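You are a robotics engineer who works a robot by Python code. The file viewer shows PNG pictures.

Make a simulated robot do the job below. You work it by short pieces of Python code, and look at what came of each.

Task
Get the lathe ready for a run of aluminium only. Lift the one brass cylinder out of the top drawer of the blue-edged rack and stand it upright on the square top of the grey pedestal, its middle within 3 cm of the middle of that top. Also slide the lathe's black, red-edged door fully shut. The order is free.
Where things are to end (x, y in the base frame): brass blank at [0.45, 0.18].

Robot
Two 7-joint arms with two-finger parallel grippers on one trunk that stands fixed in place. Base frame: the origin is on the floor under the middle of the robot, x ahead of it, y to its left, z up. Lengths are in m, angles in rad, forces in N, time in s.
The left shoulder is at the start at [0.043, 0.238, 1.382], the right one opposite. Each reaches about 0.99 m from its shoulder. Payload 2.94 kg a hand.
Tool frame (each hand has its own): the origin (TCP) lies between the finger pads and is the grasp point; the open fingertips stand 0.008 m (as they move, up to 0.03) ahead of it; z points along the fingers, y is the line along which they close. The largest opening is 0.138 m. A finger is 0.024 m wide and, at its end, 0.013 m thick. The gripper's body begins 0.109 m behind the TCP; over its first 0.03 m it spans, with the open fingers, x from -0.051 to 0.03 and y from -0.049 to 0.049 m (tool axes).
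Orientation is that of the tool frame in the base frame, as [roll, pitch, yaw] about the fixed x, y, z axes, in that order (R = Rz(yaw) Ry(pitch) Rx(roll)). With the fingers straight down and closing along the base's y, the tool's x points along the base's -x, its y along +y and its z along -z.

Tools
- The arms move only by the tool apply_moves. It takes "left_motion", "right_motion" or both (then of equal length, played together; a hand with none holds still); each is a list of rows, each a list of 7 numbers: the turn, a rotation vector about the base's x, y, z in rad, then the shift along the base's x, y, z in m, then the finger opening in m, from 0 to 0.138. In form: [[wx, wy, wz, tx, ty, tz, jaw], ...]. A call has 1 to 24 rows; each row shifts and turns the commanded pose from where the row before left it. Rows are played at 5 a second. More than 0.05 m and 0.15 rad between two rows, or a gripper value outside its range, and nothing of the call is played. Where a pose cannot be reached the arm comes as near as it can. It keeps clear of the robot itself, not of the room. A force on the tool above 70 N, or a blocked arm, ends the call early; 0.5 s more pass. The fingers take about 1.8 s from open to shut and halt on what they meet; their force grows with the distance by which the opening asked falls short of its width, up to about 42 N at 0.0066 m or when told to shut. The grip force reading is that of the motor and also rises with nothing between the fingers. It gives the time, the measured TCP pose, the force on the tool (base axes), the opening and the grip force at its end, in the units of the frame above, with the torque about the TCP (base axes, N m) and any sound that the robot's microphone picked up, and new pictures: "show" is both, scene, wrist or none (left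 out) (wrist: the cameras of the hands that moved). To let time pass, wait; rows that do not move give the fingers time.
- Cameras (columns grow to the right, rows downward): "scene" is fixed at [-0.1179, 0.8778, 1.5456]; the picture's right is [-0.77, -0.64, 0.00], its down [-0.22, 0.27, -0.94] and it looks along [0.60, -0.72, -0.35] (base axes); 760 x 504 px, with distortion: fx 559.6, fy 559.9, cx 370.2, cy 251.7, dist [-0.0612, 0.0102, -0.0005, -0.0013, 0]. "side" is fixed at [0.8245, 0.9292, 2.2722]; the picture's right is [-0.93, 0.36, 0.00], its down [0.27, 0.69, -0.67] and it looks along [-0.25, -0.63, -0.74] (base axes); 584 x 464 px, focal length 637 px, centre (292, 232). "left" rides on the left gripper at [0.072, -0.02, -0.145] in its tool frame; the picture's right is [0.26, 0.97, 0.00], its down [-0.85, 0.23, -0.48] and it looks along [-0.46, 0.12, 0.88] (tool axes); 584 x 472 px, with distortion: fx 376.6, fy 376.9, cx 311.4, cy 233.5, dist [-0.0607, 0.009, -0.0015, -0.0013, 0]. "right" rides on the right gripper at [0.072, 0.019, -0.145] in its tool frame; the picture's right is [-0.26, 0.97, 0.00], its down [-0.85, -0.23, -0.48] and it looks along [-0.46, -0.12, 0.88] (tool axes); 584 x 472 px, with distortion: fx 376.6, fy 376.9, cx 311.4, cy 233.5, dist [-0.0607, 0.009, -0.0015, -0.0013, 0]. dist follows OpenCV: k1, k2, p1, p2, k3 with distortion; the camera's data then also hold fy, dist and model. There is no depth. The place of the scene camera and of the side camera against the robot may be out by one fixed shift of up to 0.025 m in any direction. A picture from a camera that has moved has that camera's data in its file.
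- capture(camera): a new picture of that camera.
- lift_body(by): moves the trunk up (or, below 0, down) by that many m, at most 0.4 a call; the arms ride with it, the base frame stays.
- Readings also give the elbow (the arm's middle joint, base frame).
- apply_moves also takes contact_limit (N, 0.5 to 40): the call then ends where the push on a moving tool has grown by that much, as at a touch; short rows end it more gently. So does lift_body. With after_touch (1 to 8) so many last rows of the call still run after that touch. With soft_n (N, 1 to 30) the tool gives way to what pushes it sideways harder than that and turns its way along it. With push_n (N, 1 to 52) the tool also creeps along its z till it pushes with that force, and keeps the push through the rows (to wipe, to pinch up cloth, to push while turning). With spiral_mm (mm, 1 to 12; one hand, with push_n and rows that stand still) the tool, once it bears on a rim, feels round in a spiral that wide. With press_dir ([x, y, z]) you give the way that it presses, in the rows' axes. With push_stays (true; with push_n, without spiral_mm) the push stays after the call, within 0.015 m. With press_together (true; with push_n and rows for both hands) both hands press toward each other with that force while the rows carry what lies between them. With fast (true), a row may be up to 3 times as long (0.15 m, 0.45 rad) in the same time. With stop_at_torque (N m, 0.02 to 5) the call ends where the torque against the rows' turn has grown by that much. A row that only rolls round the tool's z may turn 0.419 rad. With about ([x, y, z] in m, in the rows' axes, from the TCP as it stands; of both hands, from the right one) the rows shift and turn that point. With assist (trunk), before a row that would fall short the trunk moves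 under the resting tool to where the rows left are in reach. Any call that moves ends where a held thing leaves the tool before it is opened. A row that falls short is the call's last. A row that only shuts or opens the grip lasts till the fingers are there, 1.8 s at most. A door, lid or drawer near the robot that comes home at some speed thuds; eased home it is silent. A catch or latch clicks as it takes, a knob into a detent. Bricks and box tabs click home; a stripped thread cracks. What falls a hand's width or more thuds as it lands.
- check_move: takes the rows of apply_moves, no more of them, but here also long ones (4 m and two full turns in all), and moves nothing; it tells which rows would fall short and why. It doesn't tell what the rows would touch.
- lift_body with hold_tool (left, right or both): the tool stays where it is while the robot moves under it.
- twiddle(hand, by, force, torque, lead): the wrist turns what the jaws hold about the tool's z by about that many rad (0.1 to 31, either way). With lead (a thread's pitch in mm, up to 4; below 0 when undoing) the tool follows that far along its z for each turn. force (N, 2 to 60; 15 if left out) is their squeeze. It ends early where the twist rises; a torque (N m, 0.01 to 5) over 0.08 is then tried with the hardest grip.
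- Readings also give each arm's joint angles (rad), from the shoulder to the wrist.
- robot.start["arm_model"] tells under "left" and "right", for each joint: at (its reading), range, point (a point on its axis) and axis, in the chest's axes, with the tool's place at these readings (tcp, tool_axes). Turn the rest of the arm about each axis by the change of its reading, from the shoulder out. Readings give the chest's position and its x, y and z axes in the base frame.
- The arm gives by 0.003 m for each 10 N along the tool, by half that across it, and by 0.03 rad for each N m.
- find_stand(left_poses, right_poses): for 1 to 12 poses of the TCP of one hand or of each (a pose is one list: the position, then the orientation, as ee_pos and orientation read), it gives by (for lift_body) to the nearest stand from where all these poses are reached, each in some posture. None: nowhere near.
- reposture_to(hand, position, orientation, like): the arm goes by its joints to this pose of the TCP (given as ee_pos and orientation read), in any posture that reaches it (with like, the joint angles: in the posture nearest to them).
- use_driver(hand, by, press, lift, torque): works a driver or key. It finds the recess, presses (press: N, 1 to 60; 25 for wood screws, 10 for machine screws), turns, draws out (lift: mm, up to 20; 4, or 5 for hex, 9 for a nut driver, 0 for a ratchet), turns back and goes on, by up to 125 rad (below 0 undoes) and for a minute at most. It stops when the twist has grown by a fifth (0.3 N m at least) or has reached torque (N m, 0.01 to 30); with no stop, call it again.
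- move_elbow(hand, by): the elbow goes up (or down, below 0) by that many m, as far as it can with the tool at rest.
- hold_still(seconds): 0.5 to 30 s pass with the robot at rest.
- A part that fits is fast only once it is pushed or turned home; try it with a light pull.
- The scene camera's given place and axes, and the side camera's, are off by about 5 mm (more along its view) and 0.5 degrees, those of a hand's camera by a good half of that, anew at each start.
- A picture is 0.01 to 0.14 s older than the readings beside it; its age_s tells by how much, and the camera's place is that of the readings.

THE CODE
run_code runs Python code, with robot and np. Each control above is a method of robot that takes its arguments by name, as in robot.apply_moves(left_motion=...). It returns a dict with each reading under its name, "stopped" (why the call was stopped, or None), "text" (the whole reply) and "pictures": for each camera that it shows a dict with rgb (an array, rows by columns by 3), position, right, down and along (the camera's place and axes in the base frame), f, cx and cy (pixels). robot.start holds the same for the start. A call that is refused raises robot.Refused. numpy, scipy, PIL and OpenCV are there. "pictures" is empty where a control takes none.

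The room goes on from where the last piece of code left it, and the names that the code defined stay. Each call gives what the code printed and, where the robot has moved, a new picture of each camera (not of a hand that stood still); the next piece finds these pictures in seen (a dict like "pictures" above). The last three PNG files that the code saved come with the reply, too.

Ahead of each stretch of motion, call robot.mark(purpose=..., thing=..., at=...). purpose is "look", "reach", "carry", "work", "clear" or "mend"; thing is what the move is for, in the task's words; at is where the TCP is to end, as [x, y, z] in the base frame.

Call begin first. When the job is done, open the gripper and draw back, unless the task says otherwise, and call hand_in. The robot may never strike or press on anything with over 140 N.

Request:
begin()

```text
The code runs in /workdir/runs/start0.
time_s: 0.0
left_ee_pos: [0.3369, 0.5698, 1.4588]
left_orientation: [-3.141, -0.001, -3.141]
left_contact_force: [-0.5, 0.0, 0.1]
left_torque: [0.02, 0.0, -0.01]
left_width: 0.1379
left_grasp_force: 0.1
left_joint angles: [2.253, 0.374, 1.477, 1.74, 0.834, 1.785, 1.321]
left_elbow: [0.3332, 0.2244, 1.6219]
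right_ee_pos: [0.4993, -0.108, 1.4635]
right_orientation: [-3.14, 0.0, 3.141]
right_contact_force: [-0.1, -0.5, 0.1]
right_torque: [-0.01, 0.01, 0.0]
right_width: 0.1379
right_grasp_force: 0.0
right_joint angles: [1.983, 0.895, -1.182, 1.265, -1.162, 2.011, -2.215]
right_elbow: [0.3436, -0.3751, 1.5616]
trunk travel left (down, up): [-0.52, 0.214]
chest position: [0.0063, 0.0003, 1.3487]
chest axes: [[0.9999, 0.0002, -0.0152], [-0.0002, 1.0, -0.0001], [0.0152, 0.0001, 0.9999]]
at 0 s; pictures: scene, right, left, side
```

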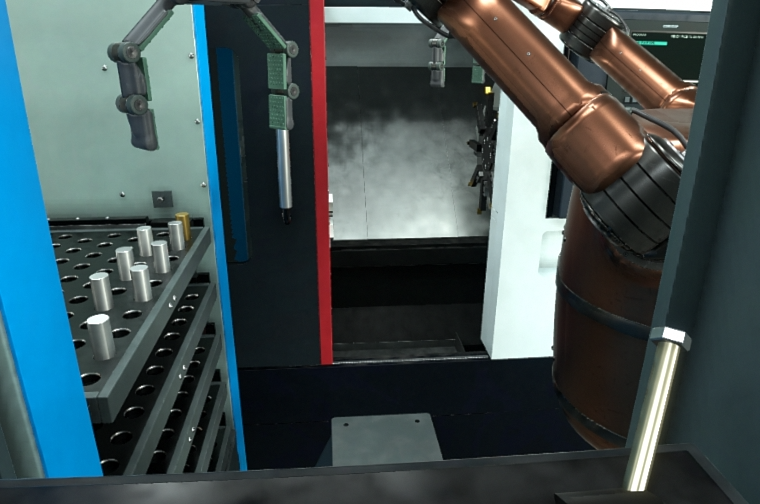

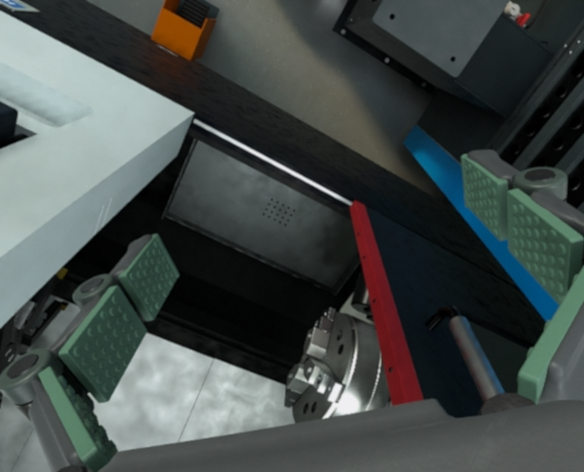

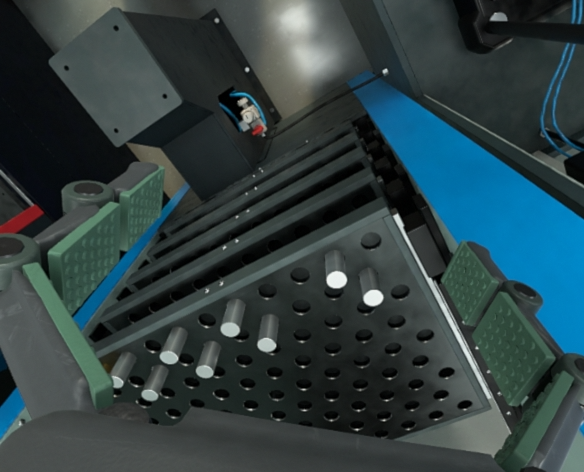

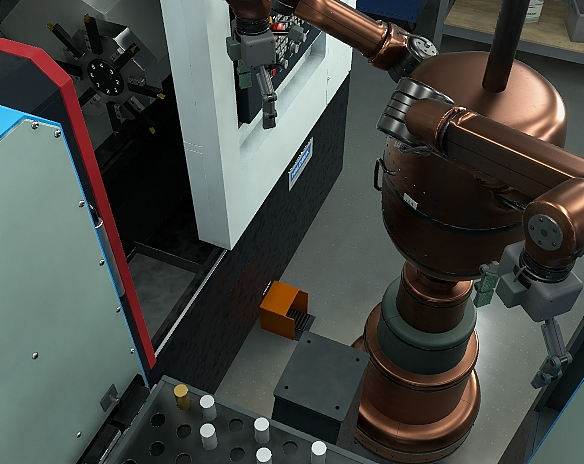

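```python
import numpy as np, cv2
from PIL import Image
S=robot.start
print(S.keys())
for k,p in S['pictures'].items():
    print(k,{a:(b if a!='rgb' else b.shape) for a,b in p.items()})
print(S['arm_model'])
for k in ['scene','side']:
    im=Image.fromarray(S['pictures'][k]['rgb']); im=im.resize((im.width*2,im.height*2),Image.LANCZOS); im.save(f'{k}0.png')
```

```text
dict_keys(['stopped', 'text', 'time_s', 'left_ee_pos', 'left_orientation', 'left_contact_force', 'left_torque', 'left_width', 'left_grasp_force', 'left_joint angles', 'left_elbow', 'right_ee_pos', 'right_orientation', 'right_contact_force', 'right_torque', 'right_width', 'right_grasp_force', 'right_joint angles', 'right_elbow', 'trunk travel left (down, up)', 'chest position', 'chest axes', 'pictures', 'arm_model'])
scene {'position': array([-0.1179,  0.8778,  1.5456]), 'right': array([-0.7668, -0.6419,  0.    ]), 'down': array([-0.2249,  0.2687, -0.9366]), 'along': array([ 0.6012, -0.7182, -0.3504]), 'f': 559.6, 'cx': 370.2, 'cy': 251.7, 'fy': 559.9, 'dist': array([-0.0612,  0.0102, -0.0005, -0.0013,  0.    ]), 'model': 'radial', 'age_s': 0.043, 'rgb': (504, 760, 3)}
right {'position': array([ 0.4273, -0.0881,  1.6095]), 'right': array([0.2619, 0.9651, 0.001 ]), 'down': array([ 0.8475, -0.2306,  0.4782]), 'along': array([ 0.4617, -0.1244, -0.8783]), 'f': 376.6, 'cx': 311.4, 'cy': 233.5, 'fy': 376.9, 'dist': array([-0.0607,  0.009 , -0.0015, -0.0013,  0.    ]), 'model': 'radial', 'age_s': 0.03, 'rgb': (472, 584, 3)}
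left {'position': array([0.2648, 0.5495, 1.6024]), 'right': array([-2.609e-01,  9.654e-01, -5.000e-04]), 'down': array([0.8491, 0.2298, 0.4756]), 'along': array([ 0.4592,  0.1237, -0.8797]), 'f': 376.6, 'cx': 311.4, 'cy': 233.5, 'fy': 376.9, 'dist': array([-0.0607,  0.009 , -0.0015, -0.0013,  0.    ]), 'model': 'radial', 'age_s': 0.022, 'rgb': (472, 584, 3)}
side {'position': array([0.8245, 0.9292, 2.2722]), 'right': array([-0.9313,  0.3643,  0.    ]), 'down': array([ 0.2693,  0.6884, -0.6734]), 'along': array([-0.2453, -0.6272, -0.7392]), 'f': 637.4, 'cx': 292.0, 'cy': 232.0, 'age_s': 0.056, 'rgb': (464, 584, 3)}
{'left': {'at': [2.25339, 0.37263, 1.47725, 1.74009, 0.83462, 1.78512, 1.32156], 'range': [[-1.15192, 2.96706], [-0.40143, 2.56563], [-2.56563, 2.56563], [0.03491, 2.51327], [-2.86234, 2.86234], [-2.00713, 2.00713], [-3.00197, 3.00197]], 'point': [[0.0196, 0.1748, 0.0002], [0.0365, 0.2382, 0.0342], [0.1234, 0.2251, 0.1042], [0.3226, 0.2243, 0.2775], [0.3191, 0.3304, 0.3218], [0.3253, 0.5691, 0.3721], [0.3262, 0.5691, 0.3171]], 'axis': [[0.0001, -0.9553, -0.2956], [-0.6311, -0.2294, 0.741], [-0.7737, 0.1167, -0.6228], [-0.6231, -0.3186, 0.7143], [0.2438, -0.9469, -0.2097], [-0.9691, -0.2462, -0.0151], [-0.0154, -0.0007, 0.9999]], 'slides': [False, False, False, False, False, False, False], 'tcp': [0.3293, 0.5693, 0.1151], 'tool_axes': [[-0.9999, 0.0006, -0.0154], [0.0006, 1.0, 0.0007], [0.0154, 0.0007, -0.9999]]}, 'right': {'at': [1.982, 0.895, -1.18211, 1.26624, -1.16221, 2.00992, -2.21447], 'range': [[-1.15192, 2.96706], [-0.40143, 2.56563], [-2.56563, 2.56563], [0.03491, 2.51327], [-2.86234, 2.86234], [-2.00713, 2.00713], [-3.00197, 3.00197]], 'point': [[0.0196, -0.1751, 0.0001], [0.0396, -0.24, 0.0293], [0.1249, -0.2892, 0.0835], [0.334, -0.3755, 0.2195], [0.4132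, -0.3172, 0.2792], [0.487, -0.1079, 0.3805], [0.4878, -0.1078, 0.3255]], 'axis': [[-0.0001, -0.9554, 0.2954], [0.4, -0.2708, -0.8756], [0.7589, -0.4378, 0.4821], [-0.5649, -0.0743, 0.8218], [0.5366, 0.7235, 0.4343], [-0.7997, 0.6003, -0.012], [0.0157, 0.0009, -0.9999]], 'slides': [False, False, False, False, False, False, False], 'tcp': [0.491, -0.1076, 0.1235], 'tool_axes': [[-0.9999, 0.0002, -0.0157], [0.0002, 1.0, 0.0009], [0.0157, 0.0009, -0.9999]]}}
at 0 s; pictures: scene0.png, side0.png
```

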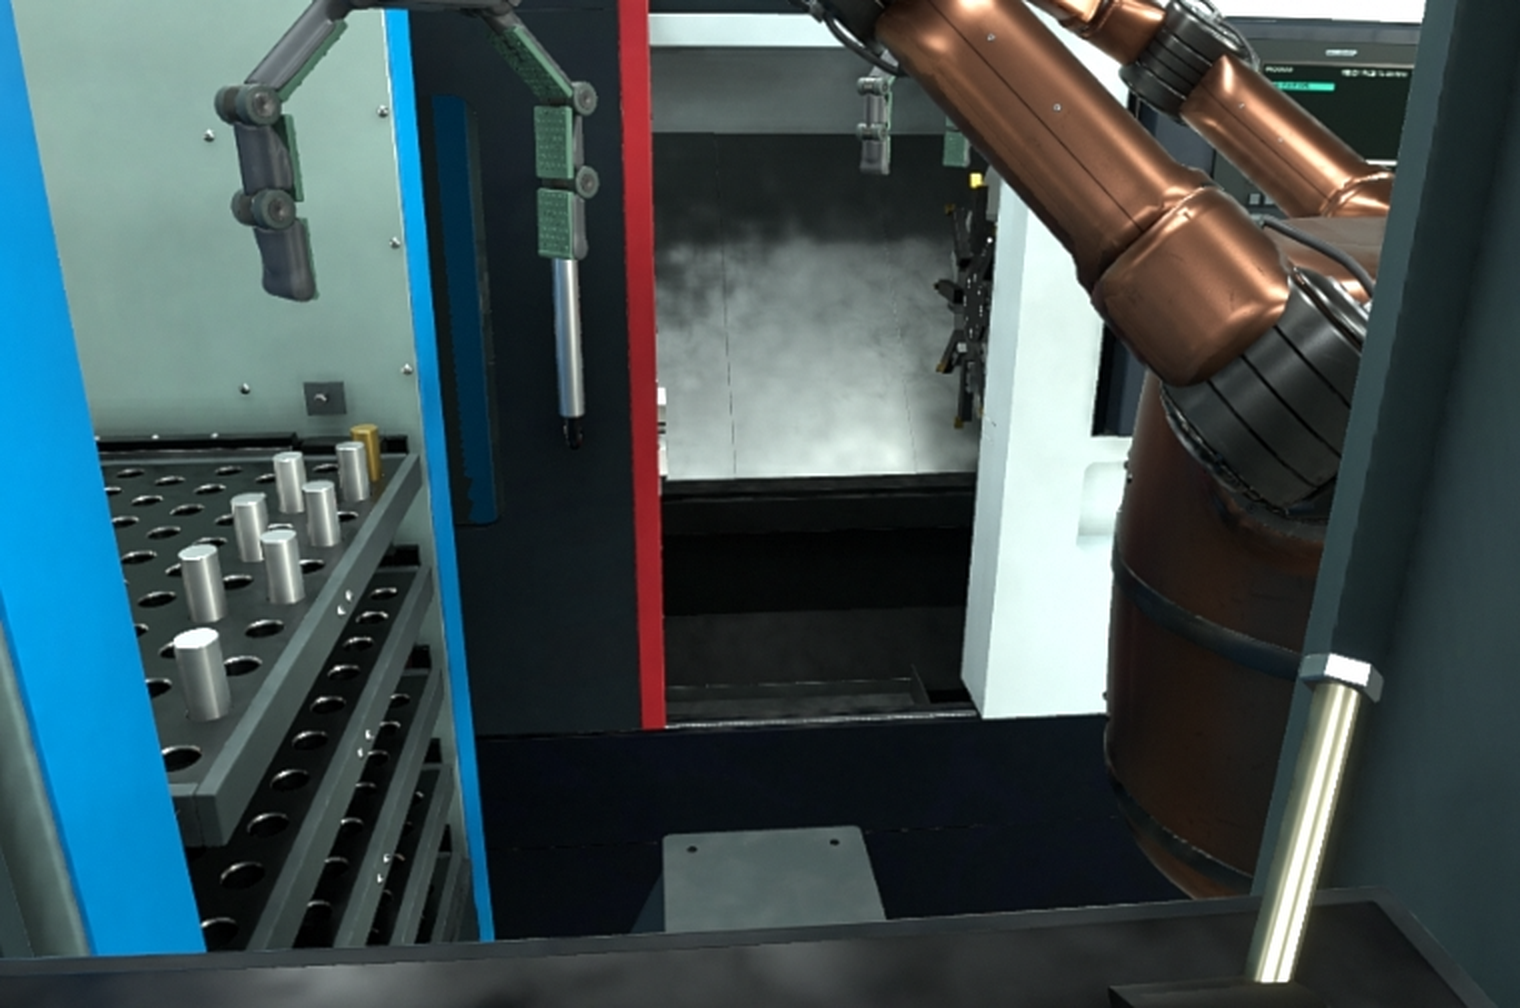

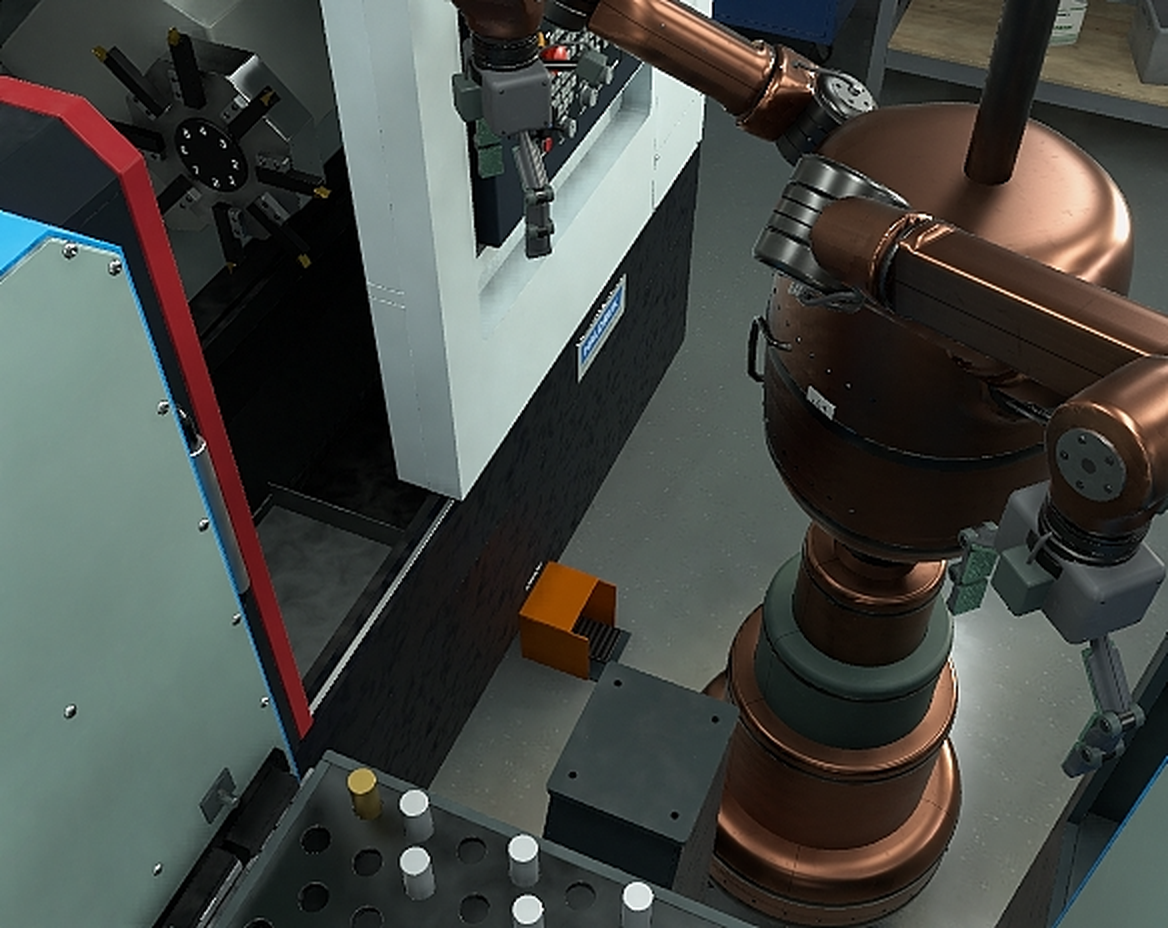

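```python
from scipy.spatial.transform import Rotation as Rot
from scipy.optimize import least_squares
np.set_printoptions(precision=4,suppress=True)
P0=dict(S['pictures'])
def Kof(p):
    return np.array([[p['f'],0,p['cx']],[0,p.get('fy',p['f']),p['cy']],[0,0,1.]]), np.array(p.get('dist',np.zeros(5)),float)
def Rof(p): return np.stack([p['right'],p['down'],p['along']],1)
def ray(p,uv):
    K,d=Kof(p)
    x=cv2.undistortPoints(np.array([[uv]],float),K,d)[0,0]
    v=Rof(p)@np.array([x[0],x[1],1]); return np.array(p['position'],float),v/np.linalg.norm(v)
def proj(p,X):
    K,d=Kof(p); X=np.atleast_2d(X).astype(float)
    Xc=(X-p['position'])@Rof(p)
    return cv2.projectPoints(Xc,np.zeros(3),np.zeros(3),K,d)[0][:,0].squeeze()
def tri(obs):
    A=np.zeros((3,3));b=np.zeros(3)
    for p,uv in obs:
        o,v=ray(p,uv);M=np.eye(3)-np.outer(v,v);A+=M;b+=M@o
    X=np.linalg.solve(A,b)
    return X,[np.round(proj(p,X)-np.array(uv),1) for p,uv in obs]
def onz(p,uv,z):
    o,v=ray(p,uv);return o+v*(z-o[2])/v[2]
def crop(p,x0,y0,x1,y1,s,name,gam=1.0,step=10,pts=None):
    a=p['rgb'][y0:y1,x0:x1].astype(float)/255
    a=(a**gam*255).astype(np.uint8)
    a=cv2.resize(a,None,fx=s,fy=s,interpolation=cv2.INTER_CUBIC)
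    a=np.ascontiguousarray(a)
    for x in range((x0//step+1)*step,x1,step):
        X=int((x-x0+.5)*s); cv2.line(a,(X,0),(X,8),(255,255,0),1); cv2.putText(a,str(x),(X-12,20),0,0.35,(255,255,0),1)
    for y in range((y0//step+1)*step,y1,step):
        Y=int((y-y0+.5)*s); cv2.line(a,(0,Y),(8,Y),(255,255,0),1); cv2.putText(a,str(y),(10,Y+4),0,0.35,(255,255,0),1)
    if pts is not None:
        for u,v in np.atleast_2d(pts):
            cv2.circle(a,(int((u-x0+.5)*s),int((v-y0+.5)*s)),2,(255,0,255),-1)
    Image.fromarray(a).save(name)
crop(P0['scene'],70,180,230,380,6,'a.png')
crop(P0['side'],140,320,380,464,5,'b.png')
crop(P0['left'],0,0,584,472,2,'c.png',step=50,gam=0.7)
```

```text
at 0 s; pictures: a.png, b.png, c.png
```

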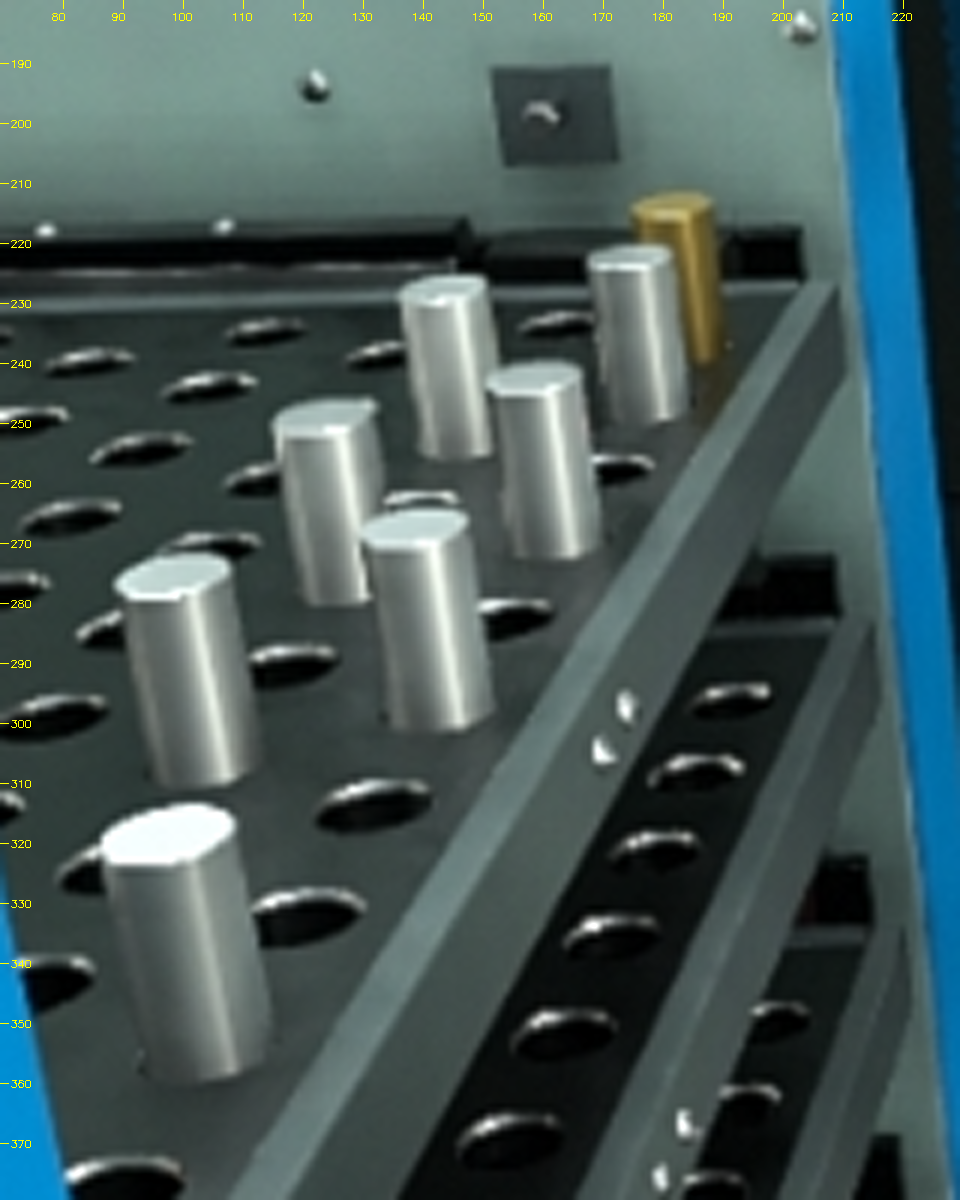

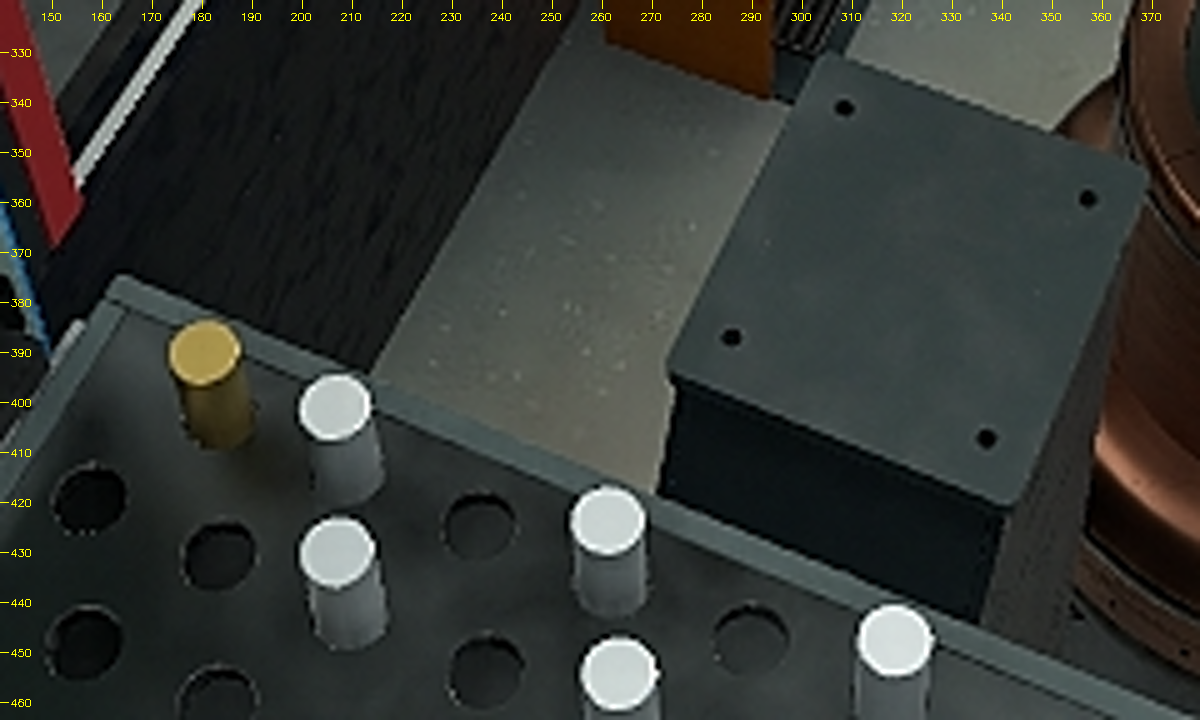

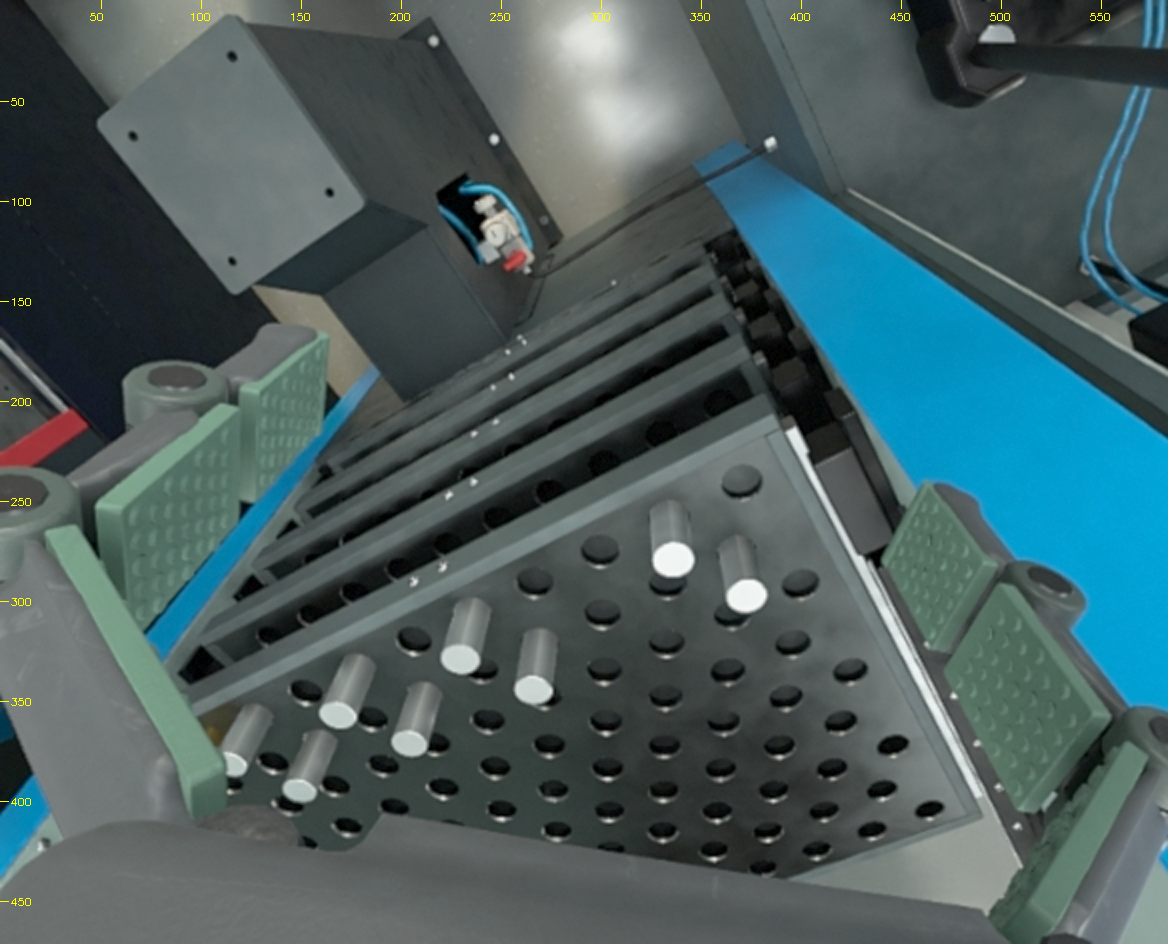

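```python
crop(P0['right'],292,0,584,236,4,'a.png',step=20,gam=0.6)
crop(P0['right'],292,236,584,472,4,'b.png',step=20,gam=0.6)
crop(P0['scene'],190,0,520,504,2,'c.png',step=20,gam=0.6)
```

```text
at 0 s; pictures: a.png, b.png, c.png
```

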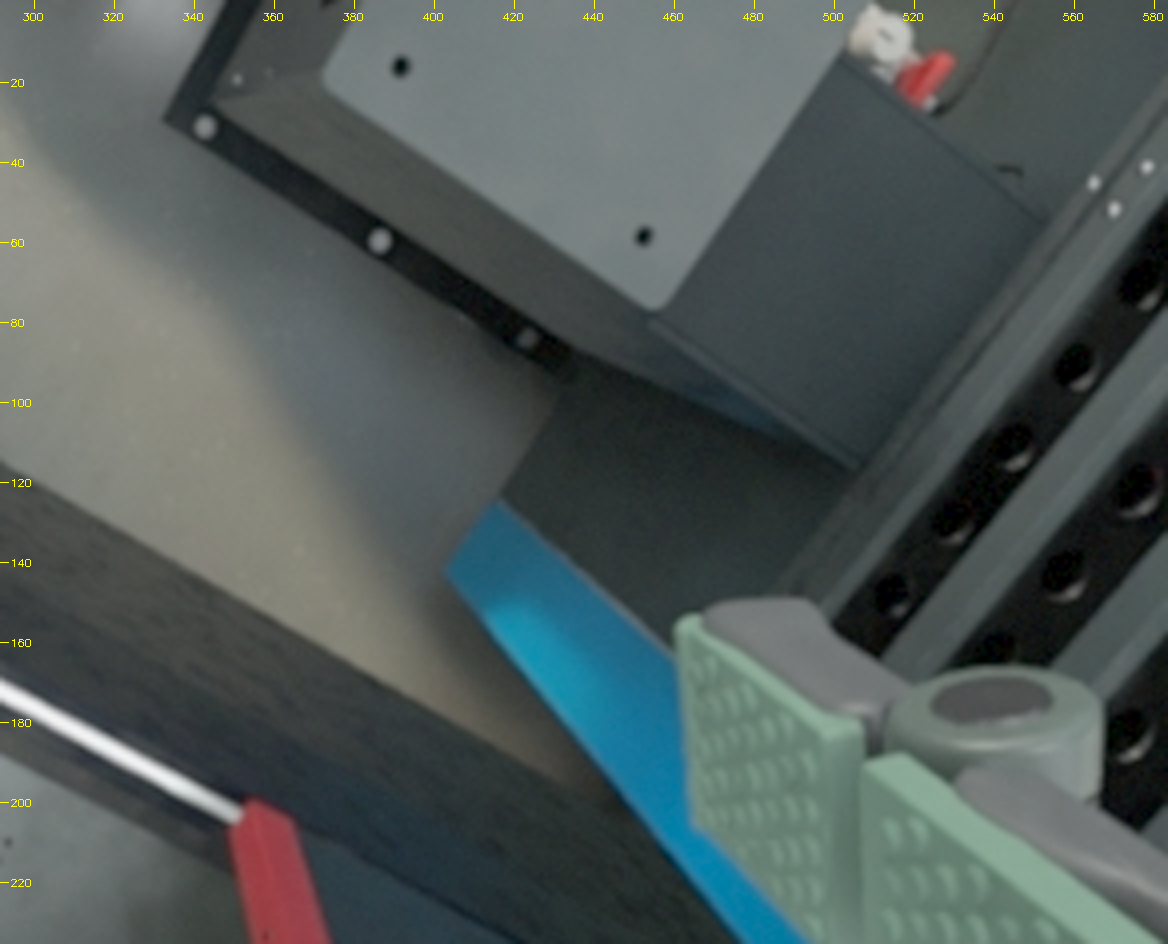

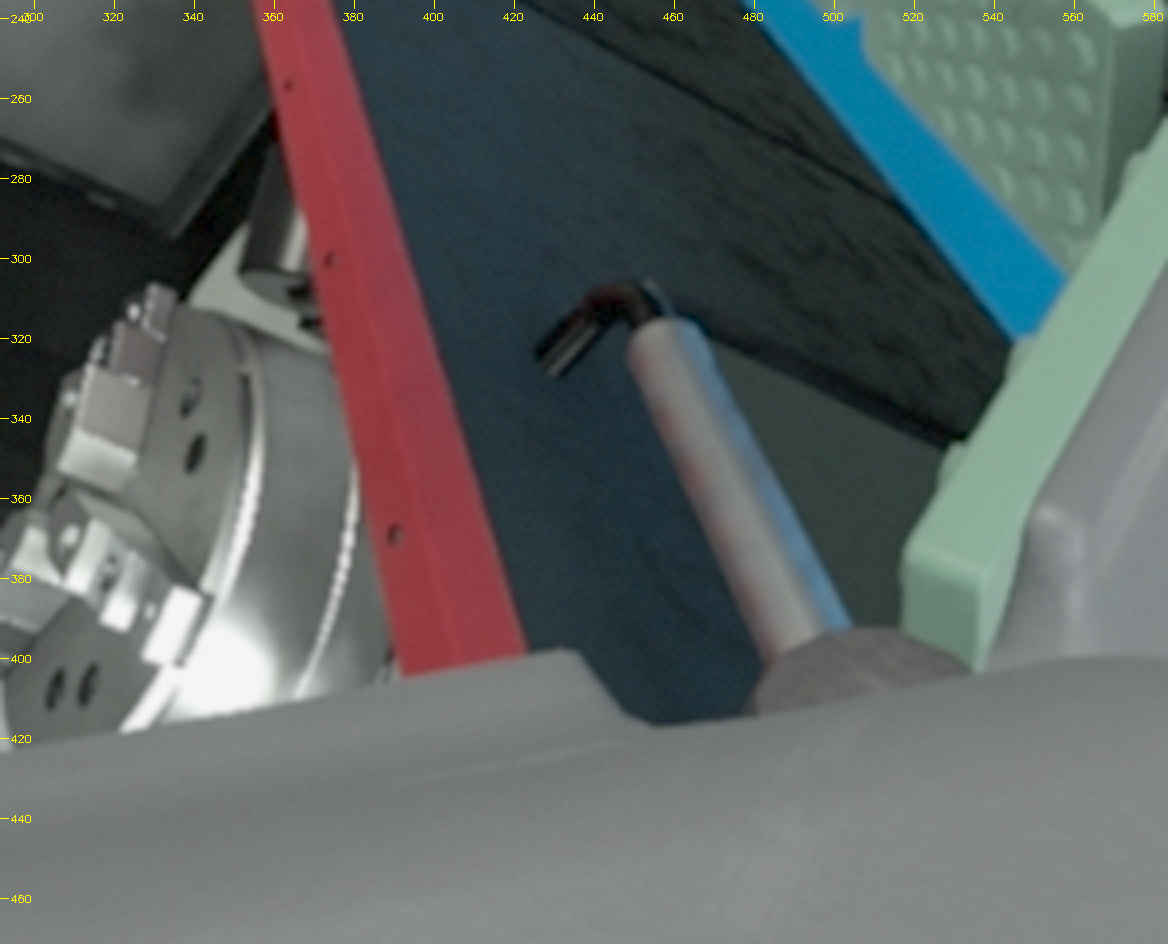

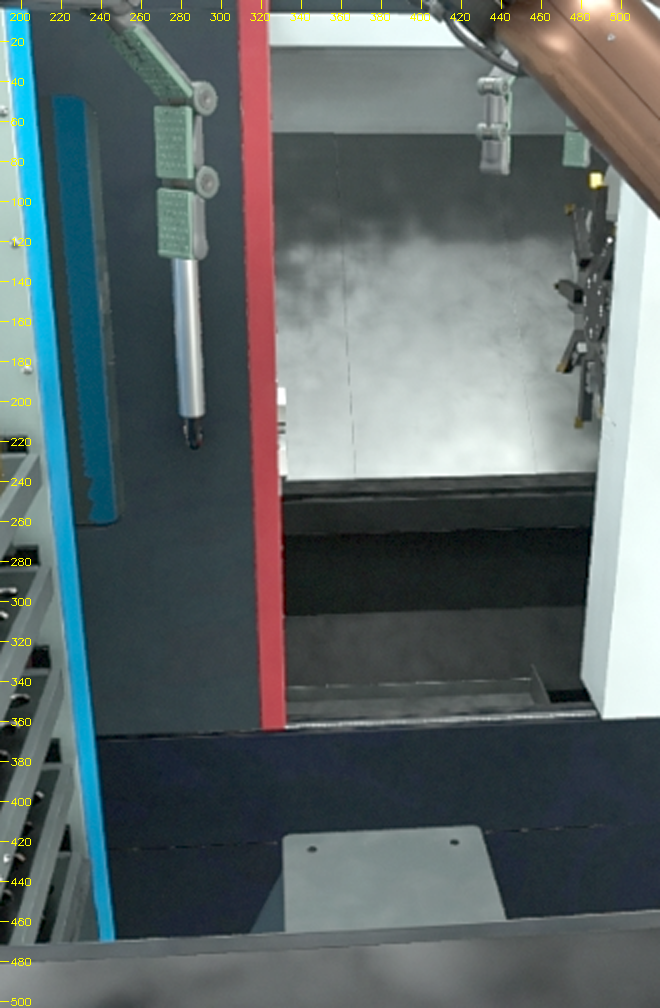

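```python
obs={
'brass':dict(scene=(181.5,213.8),side=(180.7,390.0)),
'al1':dict(scene=(174.6,222.3),side=(206.6,400.8),left=(115.5,381.5)),
'al2':dict(scene=(143.5,227.7),side=(207,429.8),left=(149.3,393.5)),
'al3':dict(scene=(158.8,242.5),side=(261.2,423.5),left=(168.7,356.5)),
'al4':dict(scene=(123.5,248.7),side=(263.3,454),left=(204.5,371)),
'al5':dict(scene=(138.7,267.3),side=(318.5,447.3),left=(230,328.7)),
'al6':dict(scene=(98.3,275.3),left=(266.7,344)),
'al7':dict(scene=(97.7,318.3),left=(336.5,279)),
}
for k,o in obs.items():
    print(k,*tri([(P0[c],uv) for c,uv in o.items()]))
for c,l in dict(side=[(308.4,341.0),(357.1,359.3),(336.9,407.2),(285.9,387.0)],scene=[(345.7,424),(417,420.7)],left=[(115.5,27.5),(66,67.3),(115.5,130),(164.3,95.7)],right=[(391.8,16.2),(452.5,58.6)]).items():
    for uv in l: print(c,uv,onz(P0[c],uv,0.8))
```

```text
brass [0.8053 0.3346 1.2425] [array([-1.4,  1. ]), array([ 0.1, -1.9])]
al1 [0.7659 0.3796 1.2418] [array([-4.3,  2.5]), array([2.5, 1.7]), array([-9.5,  1.6])]
al2 [0.7801 0.4306 1.2412] [array([-3.5,  2.7]), array([2.6, 1.3]), array([-7.8,  2.4])]
al3 [0.6905 0.4538 1.2419] [array([-3.9,  2.2]), array([2.6, 1.3]), array([-7.9,  1.2])]
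al4 [0.7051 0.5056 1.2425] [array([-3.4,  2.2]), array([2.7, 1.1]), array([-6.8,  1.7])]
al5 [0.6156 0.5284 1.2428] [array([-3.5,  1.6]), array([2.6, 1.1]), array([-6.6,  0.8])]
al6 [0.6139 0.5843 1.2521] [array([-1.4, -0.6]), array([-0.7, -1.4])]
al7 [0.498  0.641  1.2475] [array([-1.8, -0.7]), array([-0.9, -1.6])]
side (308.4, 341.0) [0.4399 0.0674 0.8   ]
side (357.1, 359.3) [0.3415 0.1667 0.8   ]
side (336.9, 407.2) [0.4472 0.2725 0.8   ]
side (285.9, 387.0) [0.5459 0.1738 0.8   ]
scene (345.7, 424) [0.5402 0.1714 0.8   ]
scene (417, 420.7) [0.4319 0.0668 0.8   ]
left (115.5, 27.5) [0.3496 0.1839 0.8   ]
left (66, 67.3) [0.4467 0.0878 0.8   ]
left (115.5, 130) [0.5504 0.1915 0.8   ]
left (164.3, 95.7) [0.4531 0.2881 0.8   ]
right (391.8, 16.2) [0.4414 0.0671 0.8   ]
right (452.5, 58.6) [0.5452 0.1718 0.8   ]
at 0 s; pictures: none, as the robot has not moved
```

```python
crop(P0['scene'],90,0,320,170,5,'a.png',gam=0.7)
crop(P0['side'],460,230,584,400,7,'b.png',gam=0.7)
crop(P0['side'],210,0,330,140,7,'c.png',gam=0.7)
```

```text
at 0 s; pictures: a.png, b.png, c.png
```

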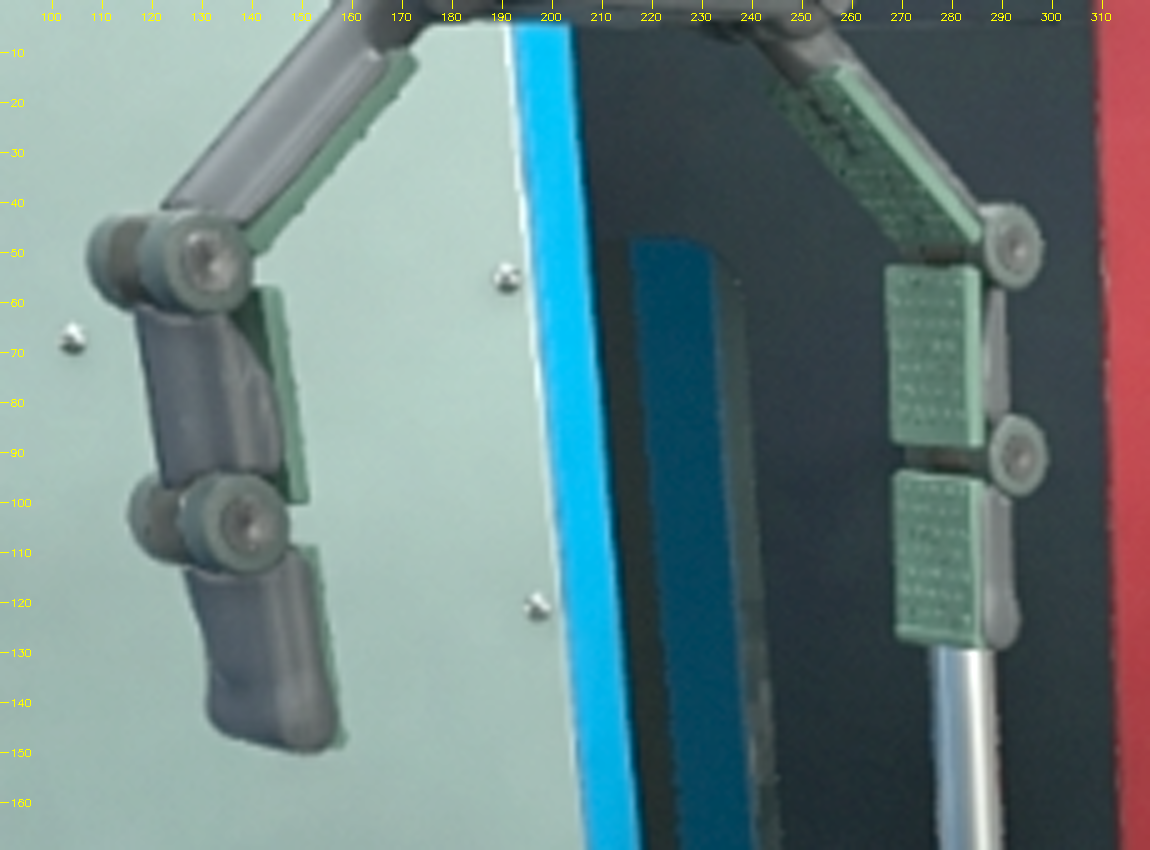

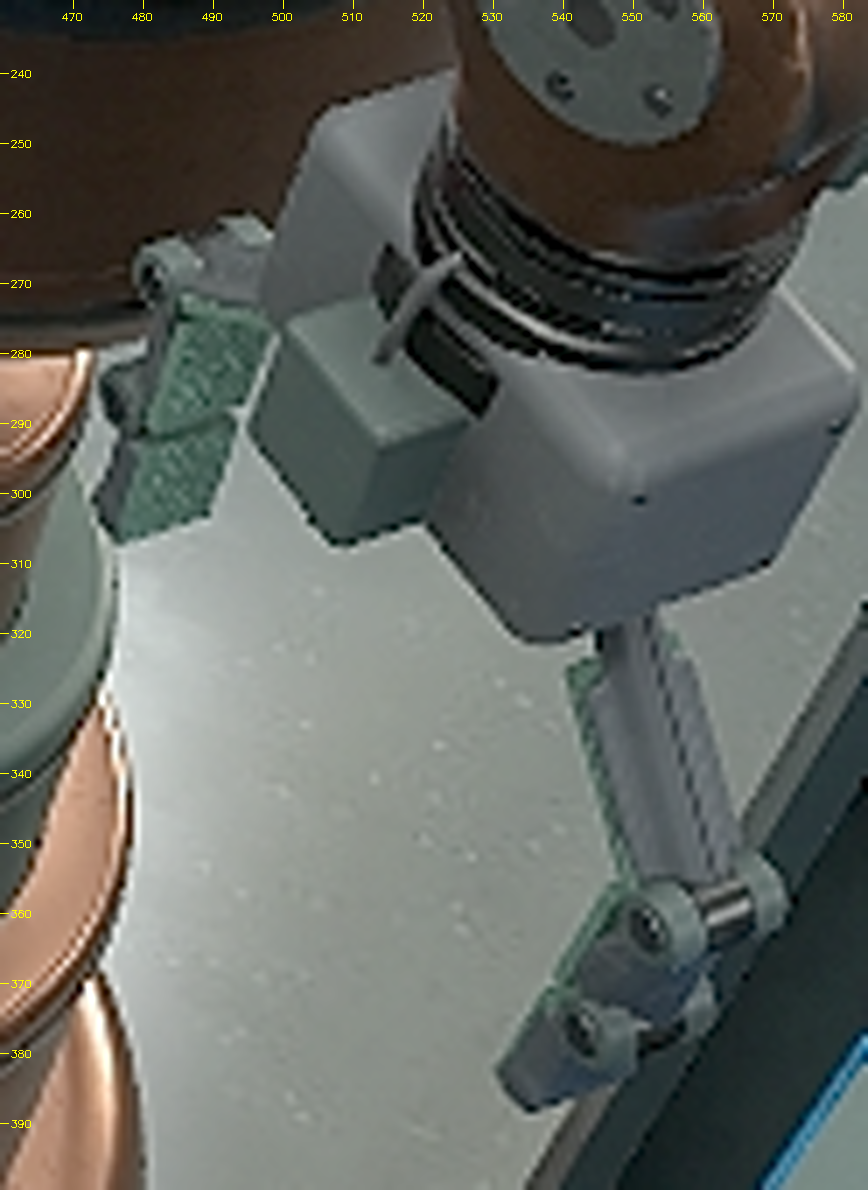

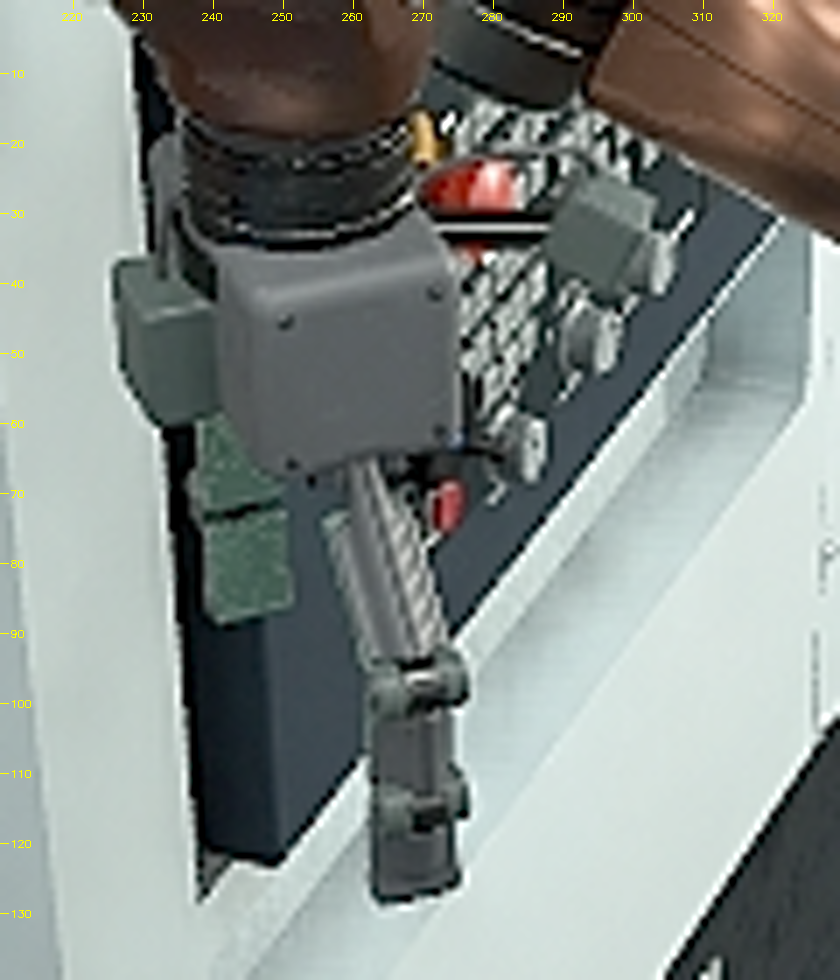

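```python
def Rt(r,h): return Rot.from_euler('xyz',r[h+'_orientation']).as_matrix()
def toolpt(r,h,p): return np.array(r[h+'_ee_pos'])+Rt(r,h)@np.array(p)
known=[('scene',toolpt(S,'left',[-.012,-.069,.008]),(268.5,127.5)),('scene',toolpt(S,'left',[.012,-.069,.008]),(285,129.3)),
('side',toolpt(S,'left',[-.012,-.069,.008]),(476.7,307)),('side',toolpt(S,'left',[.012,-.069,.008]),(489.5,303.3)),
('scene',toolpt(S,'left',[.012,.069,.008]),(159,148.5)),('side',toolpt(S,'left',[-.012,.069,.008]),(530.5,382.5)),
('side',toolpt(S,'right',[-.012,-.069,.008]),(239.7,88.5)),('side',toolpt(S,'right',[.012,-.069,.008]),(251,86.3)),
('scene',toolpt(S,'right',[-.012,-.069,.008]),(471.5,82)),('scene',toolpt(S,'right',[.012,-.069,.008]),(482,82.7))]
for c,X,uv in known: print(c,proj(P0[c],X)-uv)
obs.update({'hA':dict(side=(308.4,341.0),scene=(417,420.7),left=(66,67.3),right=(391.8,16.2)),
'hB':dict(side=(357.1,359.3),left=(115.5,27.5)),
'hC':dict(side=(336.9,407.2),left=(164.3,95.7)),
'hD':dict(side=(285.9,387.0),scene=(345.7,424),left=(115.5,130),right=(452.5,58.6))})
def adj(p,d):
    q=dict(p); R=Rof(p)
    q['position']=np.array(p['position'])+R@d[:3]
    R2=R@Rot.from_rotvec(d[3:6]).as_matrix()
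    q['right'],q['down'],q['along']=R2.T
    if len(d)>6: q['position']=q['position']+d[6:9]
    return q
cams=['scene','side','left','right']
PIC={c:(c,P0[c]) for c in cams}
def bundle(obs,known,verbose=True):
    names=list(obs)
    X0=np.array([tri([(PIC[c][1],uv) for c,uv in obs[n].items()])[0] for n in names])
    def unpack(x):
        D={c:x[6*i:6*i+6] for i,c in enumerate(cams)}
        D['scene']=np.r_[D['scene'],x[24:27]];D['side']=np.r_[D['side'],x[24:27]+x[27:30]]
        return D,x[30:].reshape(-1,3)
    def res(x):
        D,X=unpack(x);Q={k:adj(p,D[c]) for k,(c,p) in PIC.items()}
        r=[]
        for n,Xi in zip(names,X):
            for c,uv in obs[n].items(): r+=list((proj(Q[c],Xi)-uv)/0.6)
        for c,Xi,uv in known: r+=list((proj(Q[c],Xi)-uv)/1.5)
        for i,c in enumerate(cams):
            s=1 if i<2 else .55
            r+=list(x[6*i:6*i+3]/(np.array([.004,.004,.007])*s))+list(x[6*i+3:6*i+6]/(.006*s))
        r+=list(x[24:27]/.015)+list(x[27:30]/SEP)
        return np.array(r)
    sol=least_squares(res,np.r_[np.zeros(30),X0.ravel()])
    D,X=unpack(sol.x)
    if verbose:
        print('cost',sol.cost,len(sol.fun)-len(sol.x))
        for c in D: print(c,D[c])
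        Q={k:adj(p,D[c]) for k,(c,p) in PIC.items()}
        for n,Xi in zip(names,X): print(n,Xi,[np.round(proj(Q[c],Xi)-uv,1) for c,uv in obs[n].items()])
        print([np.round(proj(Q[c],Xi)-uv,1) for c,Xi,uv in known])
    return D,dict(zip(names,X))
SEP=.002
D,XX=bundle(obs,known)
SEP=.02
D2,XX2=bundle(obs,known)
```

```text
scene [-8.9109 12.0827]
scene [-10.2638  12.6332]
side [-0.4937  8.5726]
side [-0.1119  7.6377]
scene [-7.8659 14.8829]
side [-1.2915  7.9047]
side [0.6902 6.2202]
side [-0.0651  6.0245]
scene [-8.7182  7.4165]
scene [-9.2355  7.3506]
cost 6.998025117256004 50
scene [-0.0008 -0.0003  0.006  -0.0038 -0.0067 -0.0046  0.0039  0.0045 -0.0092]
side [ 0.002   0.0007 -0.0007 -0.0012 -0.0008  0.0011  0.0035  0.0048 -0.0093]
left [-0.0012 -0.0017 -0.0053  0.0023 -0.0025  0.0032]
right [ 0.0012  0.0006 -0.0004 -0.0009  0.002   0.0014]
brass [0.8099 0.3438 1.2303] [array([-0.,  0.]), array([-0., -0.])]
al1 [0.7726 0.3817 1.2306] [array([-0.3, -0. ]), array([0.1, 0.2]), array([-0.4, -0.1])]
al2 [0.7872 0.4329 1.2297] [array([0.3, 0.2]), array([ 0., -0.]), array([0.2, 0.3])]
al3 [0.6972 0.4561 1.2302] [array([-0.1, -0.1]), array([-0. , -0.1]), array([ 0. , -0.1])]
al4 [0.7121 0.5085 1.2307] [array([ 0., -0.]), array([-0.,  0.]), array([ 0., -0.])]
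al5 [0.6221 0.5315 1.2306] [array([-0.1, -0.1]), array([0. , 0.1]), array([-0.1, -0.1])]
al6 [0.6364 0.5841 1.2308] [array([0.1, 0. ]), array([0.1, 0.1])]
al7 [0.509  0.6443 1.2309] [array([0., 0.]), array([0., 0.])]
hA [0.4436 0.0729 0.7854] [array([-0.1,  0.1]), array([-0., -0.]), array([-0.1, -0.1]), array([ 0.1, -0. ])]
hB [0.3447 0.1722 0.786 ] [array([-0.1, -0.1]), array([ 0.1, -0. ])]
hC [0.4508 0.2787 0.7867] [array([-0., -0.]), array([ 0., -0.])]
hD [0.5496 0.1795 0.7864] [array([-0.1, -0.1]), array([0.1, 0. ]), array([ 0. , -0.1]), array([0.1, 0.1])]
[array([ 0.3, -0.4]), array([-0.7, -0.1]), array([0.3, 0.6]), array([ 0.7, -0.3]), array([0.7, 0. ]), array([-0.3, -0.6]), array([0.7, 0. ]), array([-0. , -0.2]), array([-0.2,  0.2]), array([-0.6,  0.1])]
cost 6.412341845409106 50
scene [-0.0006  0.0004  0.0025 -0.0038 -0.0064 -0.0047  0.0075  0.0013 -0.0099]
side [ 0.0004  0.0001 -0.0001 -0.001  -0.0024  0.0015 -0.0001  0.0064 -0.0106]
left [-0.0013 -0.0017 -0.0049  0.0024 -0.003   0.0027]
right [ 0.0011  0.0007 -0.0002 -0.0011  0.0019  0.0014]
brass [0.8092 0.3438 1.2306] [array([-0.,  0.]), array([-0., -0.])]
al1 [0.772  0.3817 1.231 ] [array([-0.4, -0. ]), array([0.1, 0.2]), array([-0.4, -0.2])]
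al2 [0.7865 0.4329 1.2301] [array([0.3, 0.2]), array([ 0. , -0.1]), array([0.2, 0.3])]
al3 [0.6967 0.4561 1.2306] [array([-0.1, -0.1]), array([-0.1, -0.1]), array([ 0. , -0.1])]
al4 [0.7114 0.5084 1.2311] [array([-0. , -0.1]), array([-0., -0.]), array([ 0. , -0.1])]
al5 [0.6216 0.5313 1.231 ] [array([-0.1, -0.1]), array([-0. ,  0.1]), array([-0.1, -0.1])]
al6 [0.6359 0.5838 1.2311] [array([0.1, 0.1]), array([0.1, 0.1])]
al7 [0.5088 0.6439 1.2313] [array([0.1, 0. ]), array([0.1, 0.1])]
hA [0.4439 0.0727 0.7858] [array([-0.1,  0.1]), array([-0., -0.]), array([-0.1, -0.1]), array([ 0., -0.])]
hB [0.3451 0.1716 0.7858] [array([-0. , -0.1]), array([ 0.1, -0. ])]
hC [0.4511 0.2782 0.7869] [array([0., 0.]), array([-0.,  0.])]
hD [0.5499 0.1792 0.7868] [array([-0.1, -0. ]), array([0.1, 0.1]), array([ 0. , -0.1]), array([0.1, 0.1])]
[array([ 0.4, -0.4]), array([-0.6, -0. ]), array([0.1, 0.6]), array([ 0.6, -0.3]), array([0.5, 0.1]), array([-0.4, -0.5]), array([ 0.6, -0.1]), array([-0.2, -0.3]), array([-0. ,  0.2]), array([-0.4,  0.1])]
at 0 s; pictures: none, as the robot has not moved
```

```python
Q={c:adj(P0[c],D[c]) for c in cams}
crop(P0['side'],0,20,180,220,5,'a.png',gam=0.7)
crop(P0['side'],40,180,260,400,5,'b.png',gam=0.6)
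crop(P0['right'],0,0,300,330,3,'c.png',gam=0.6,step=20)
```

```text
at 0 s; pictures: a.png, b.png, c.png
```

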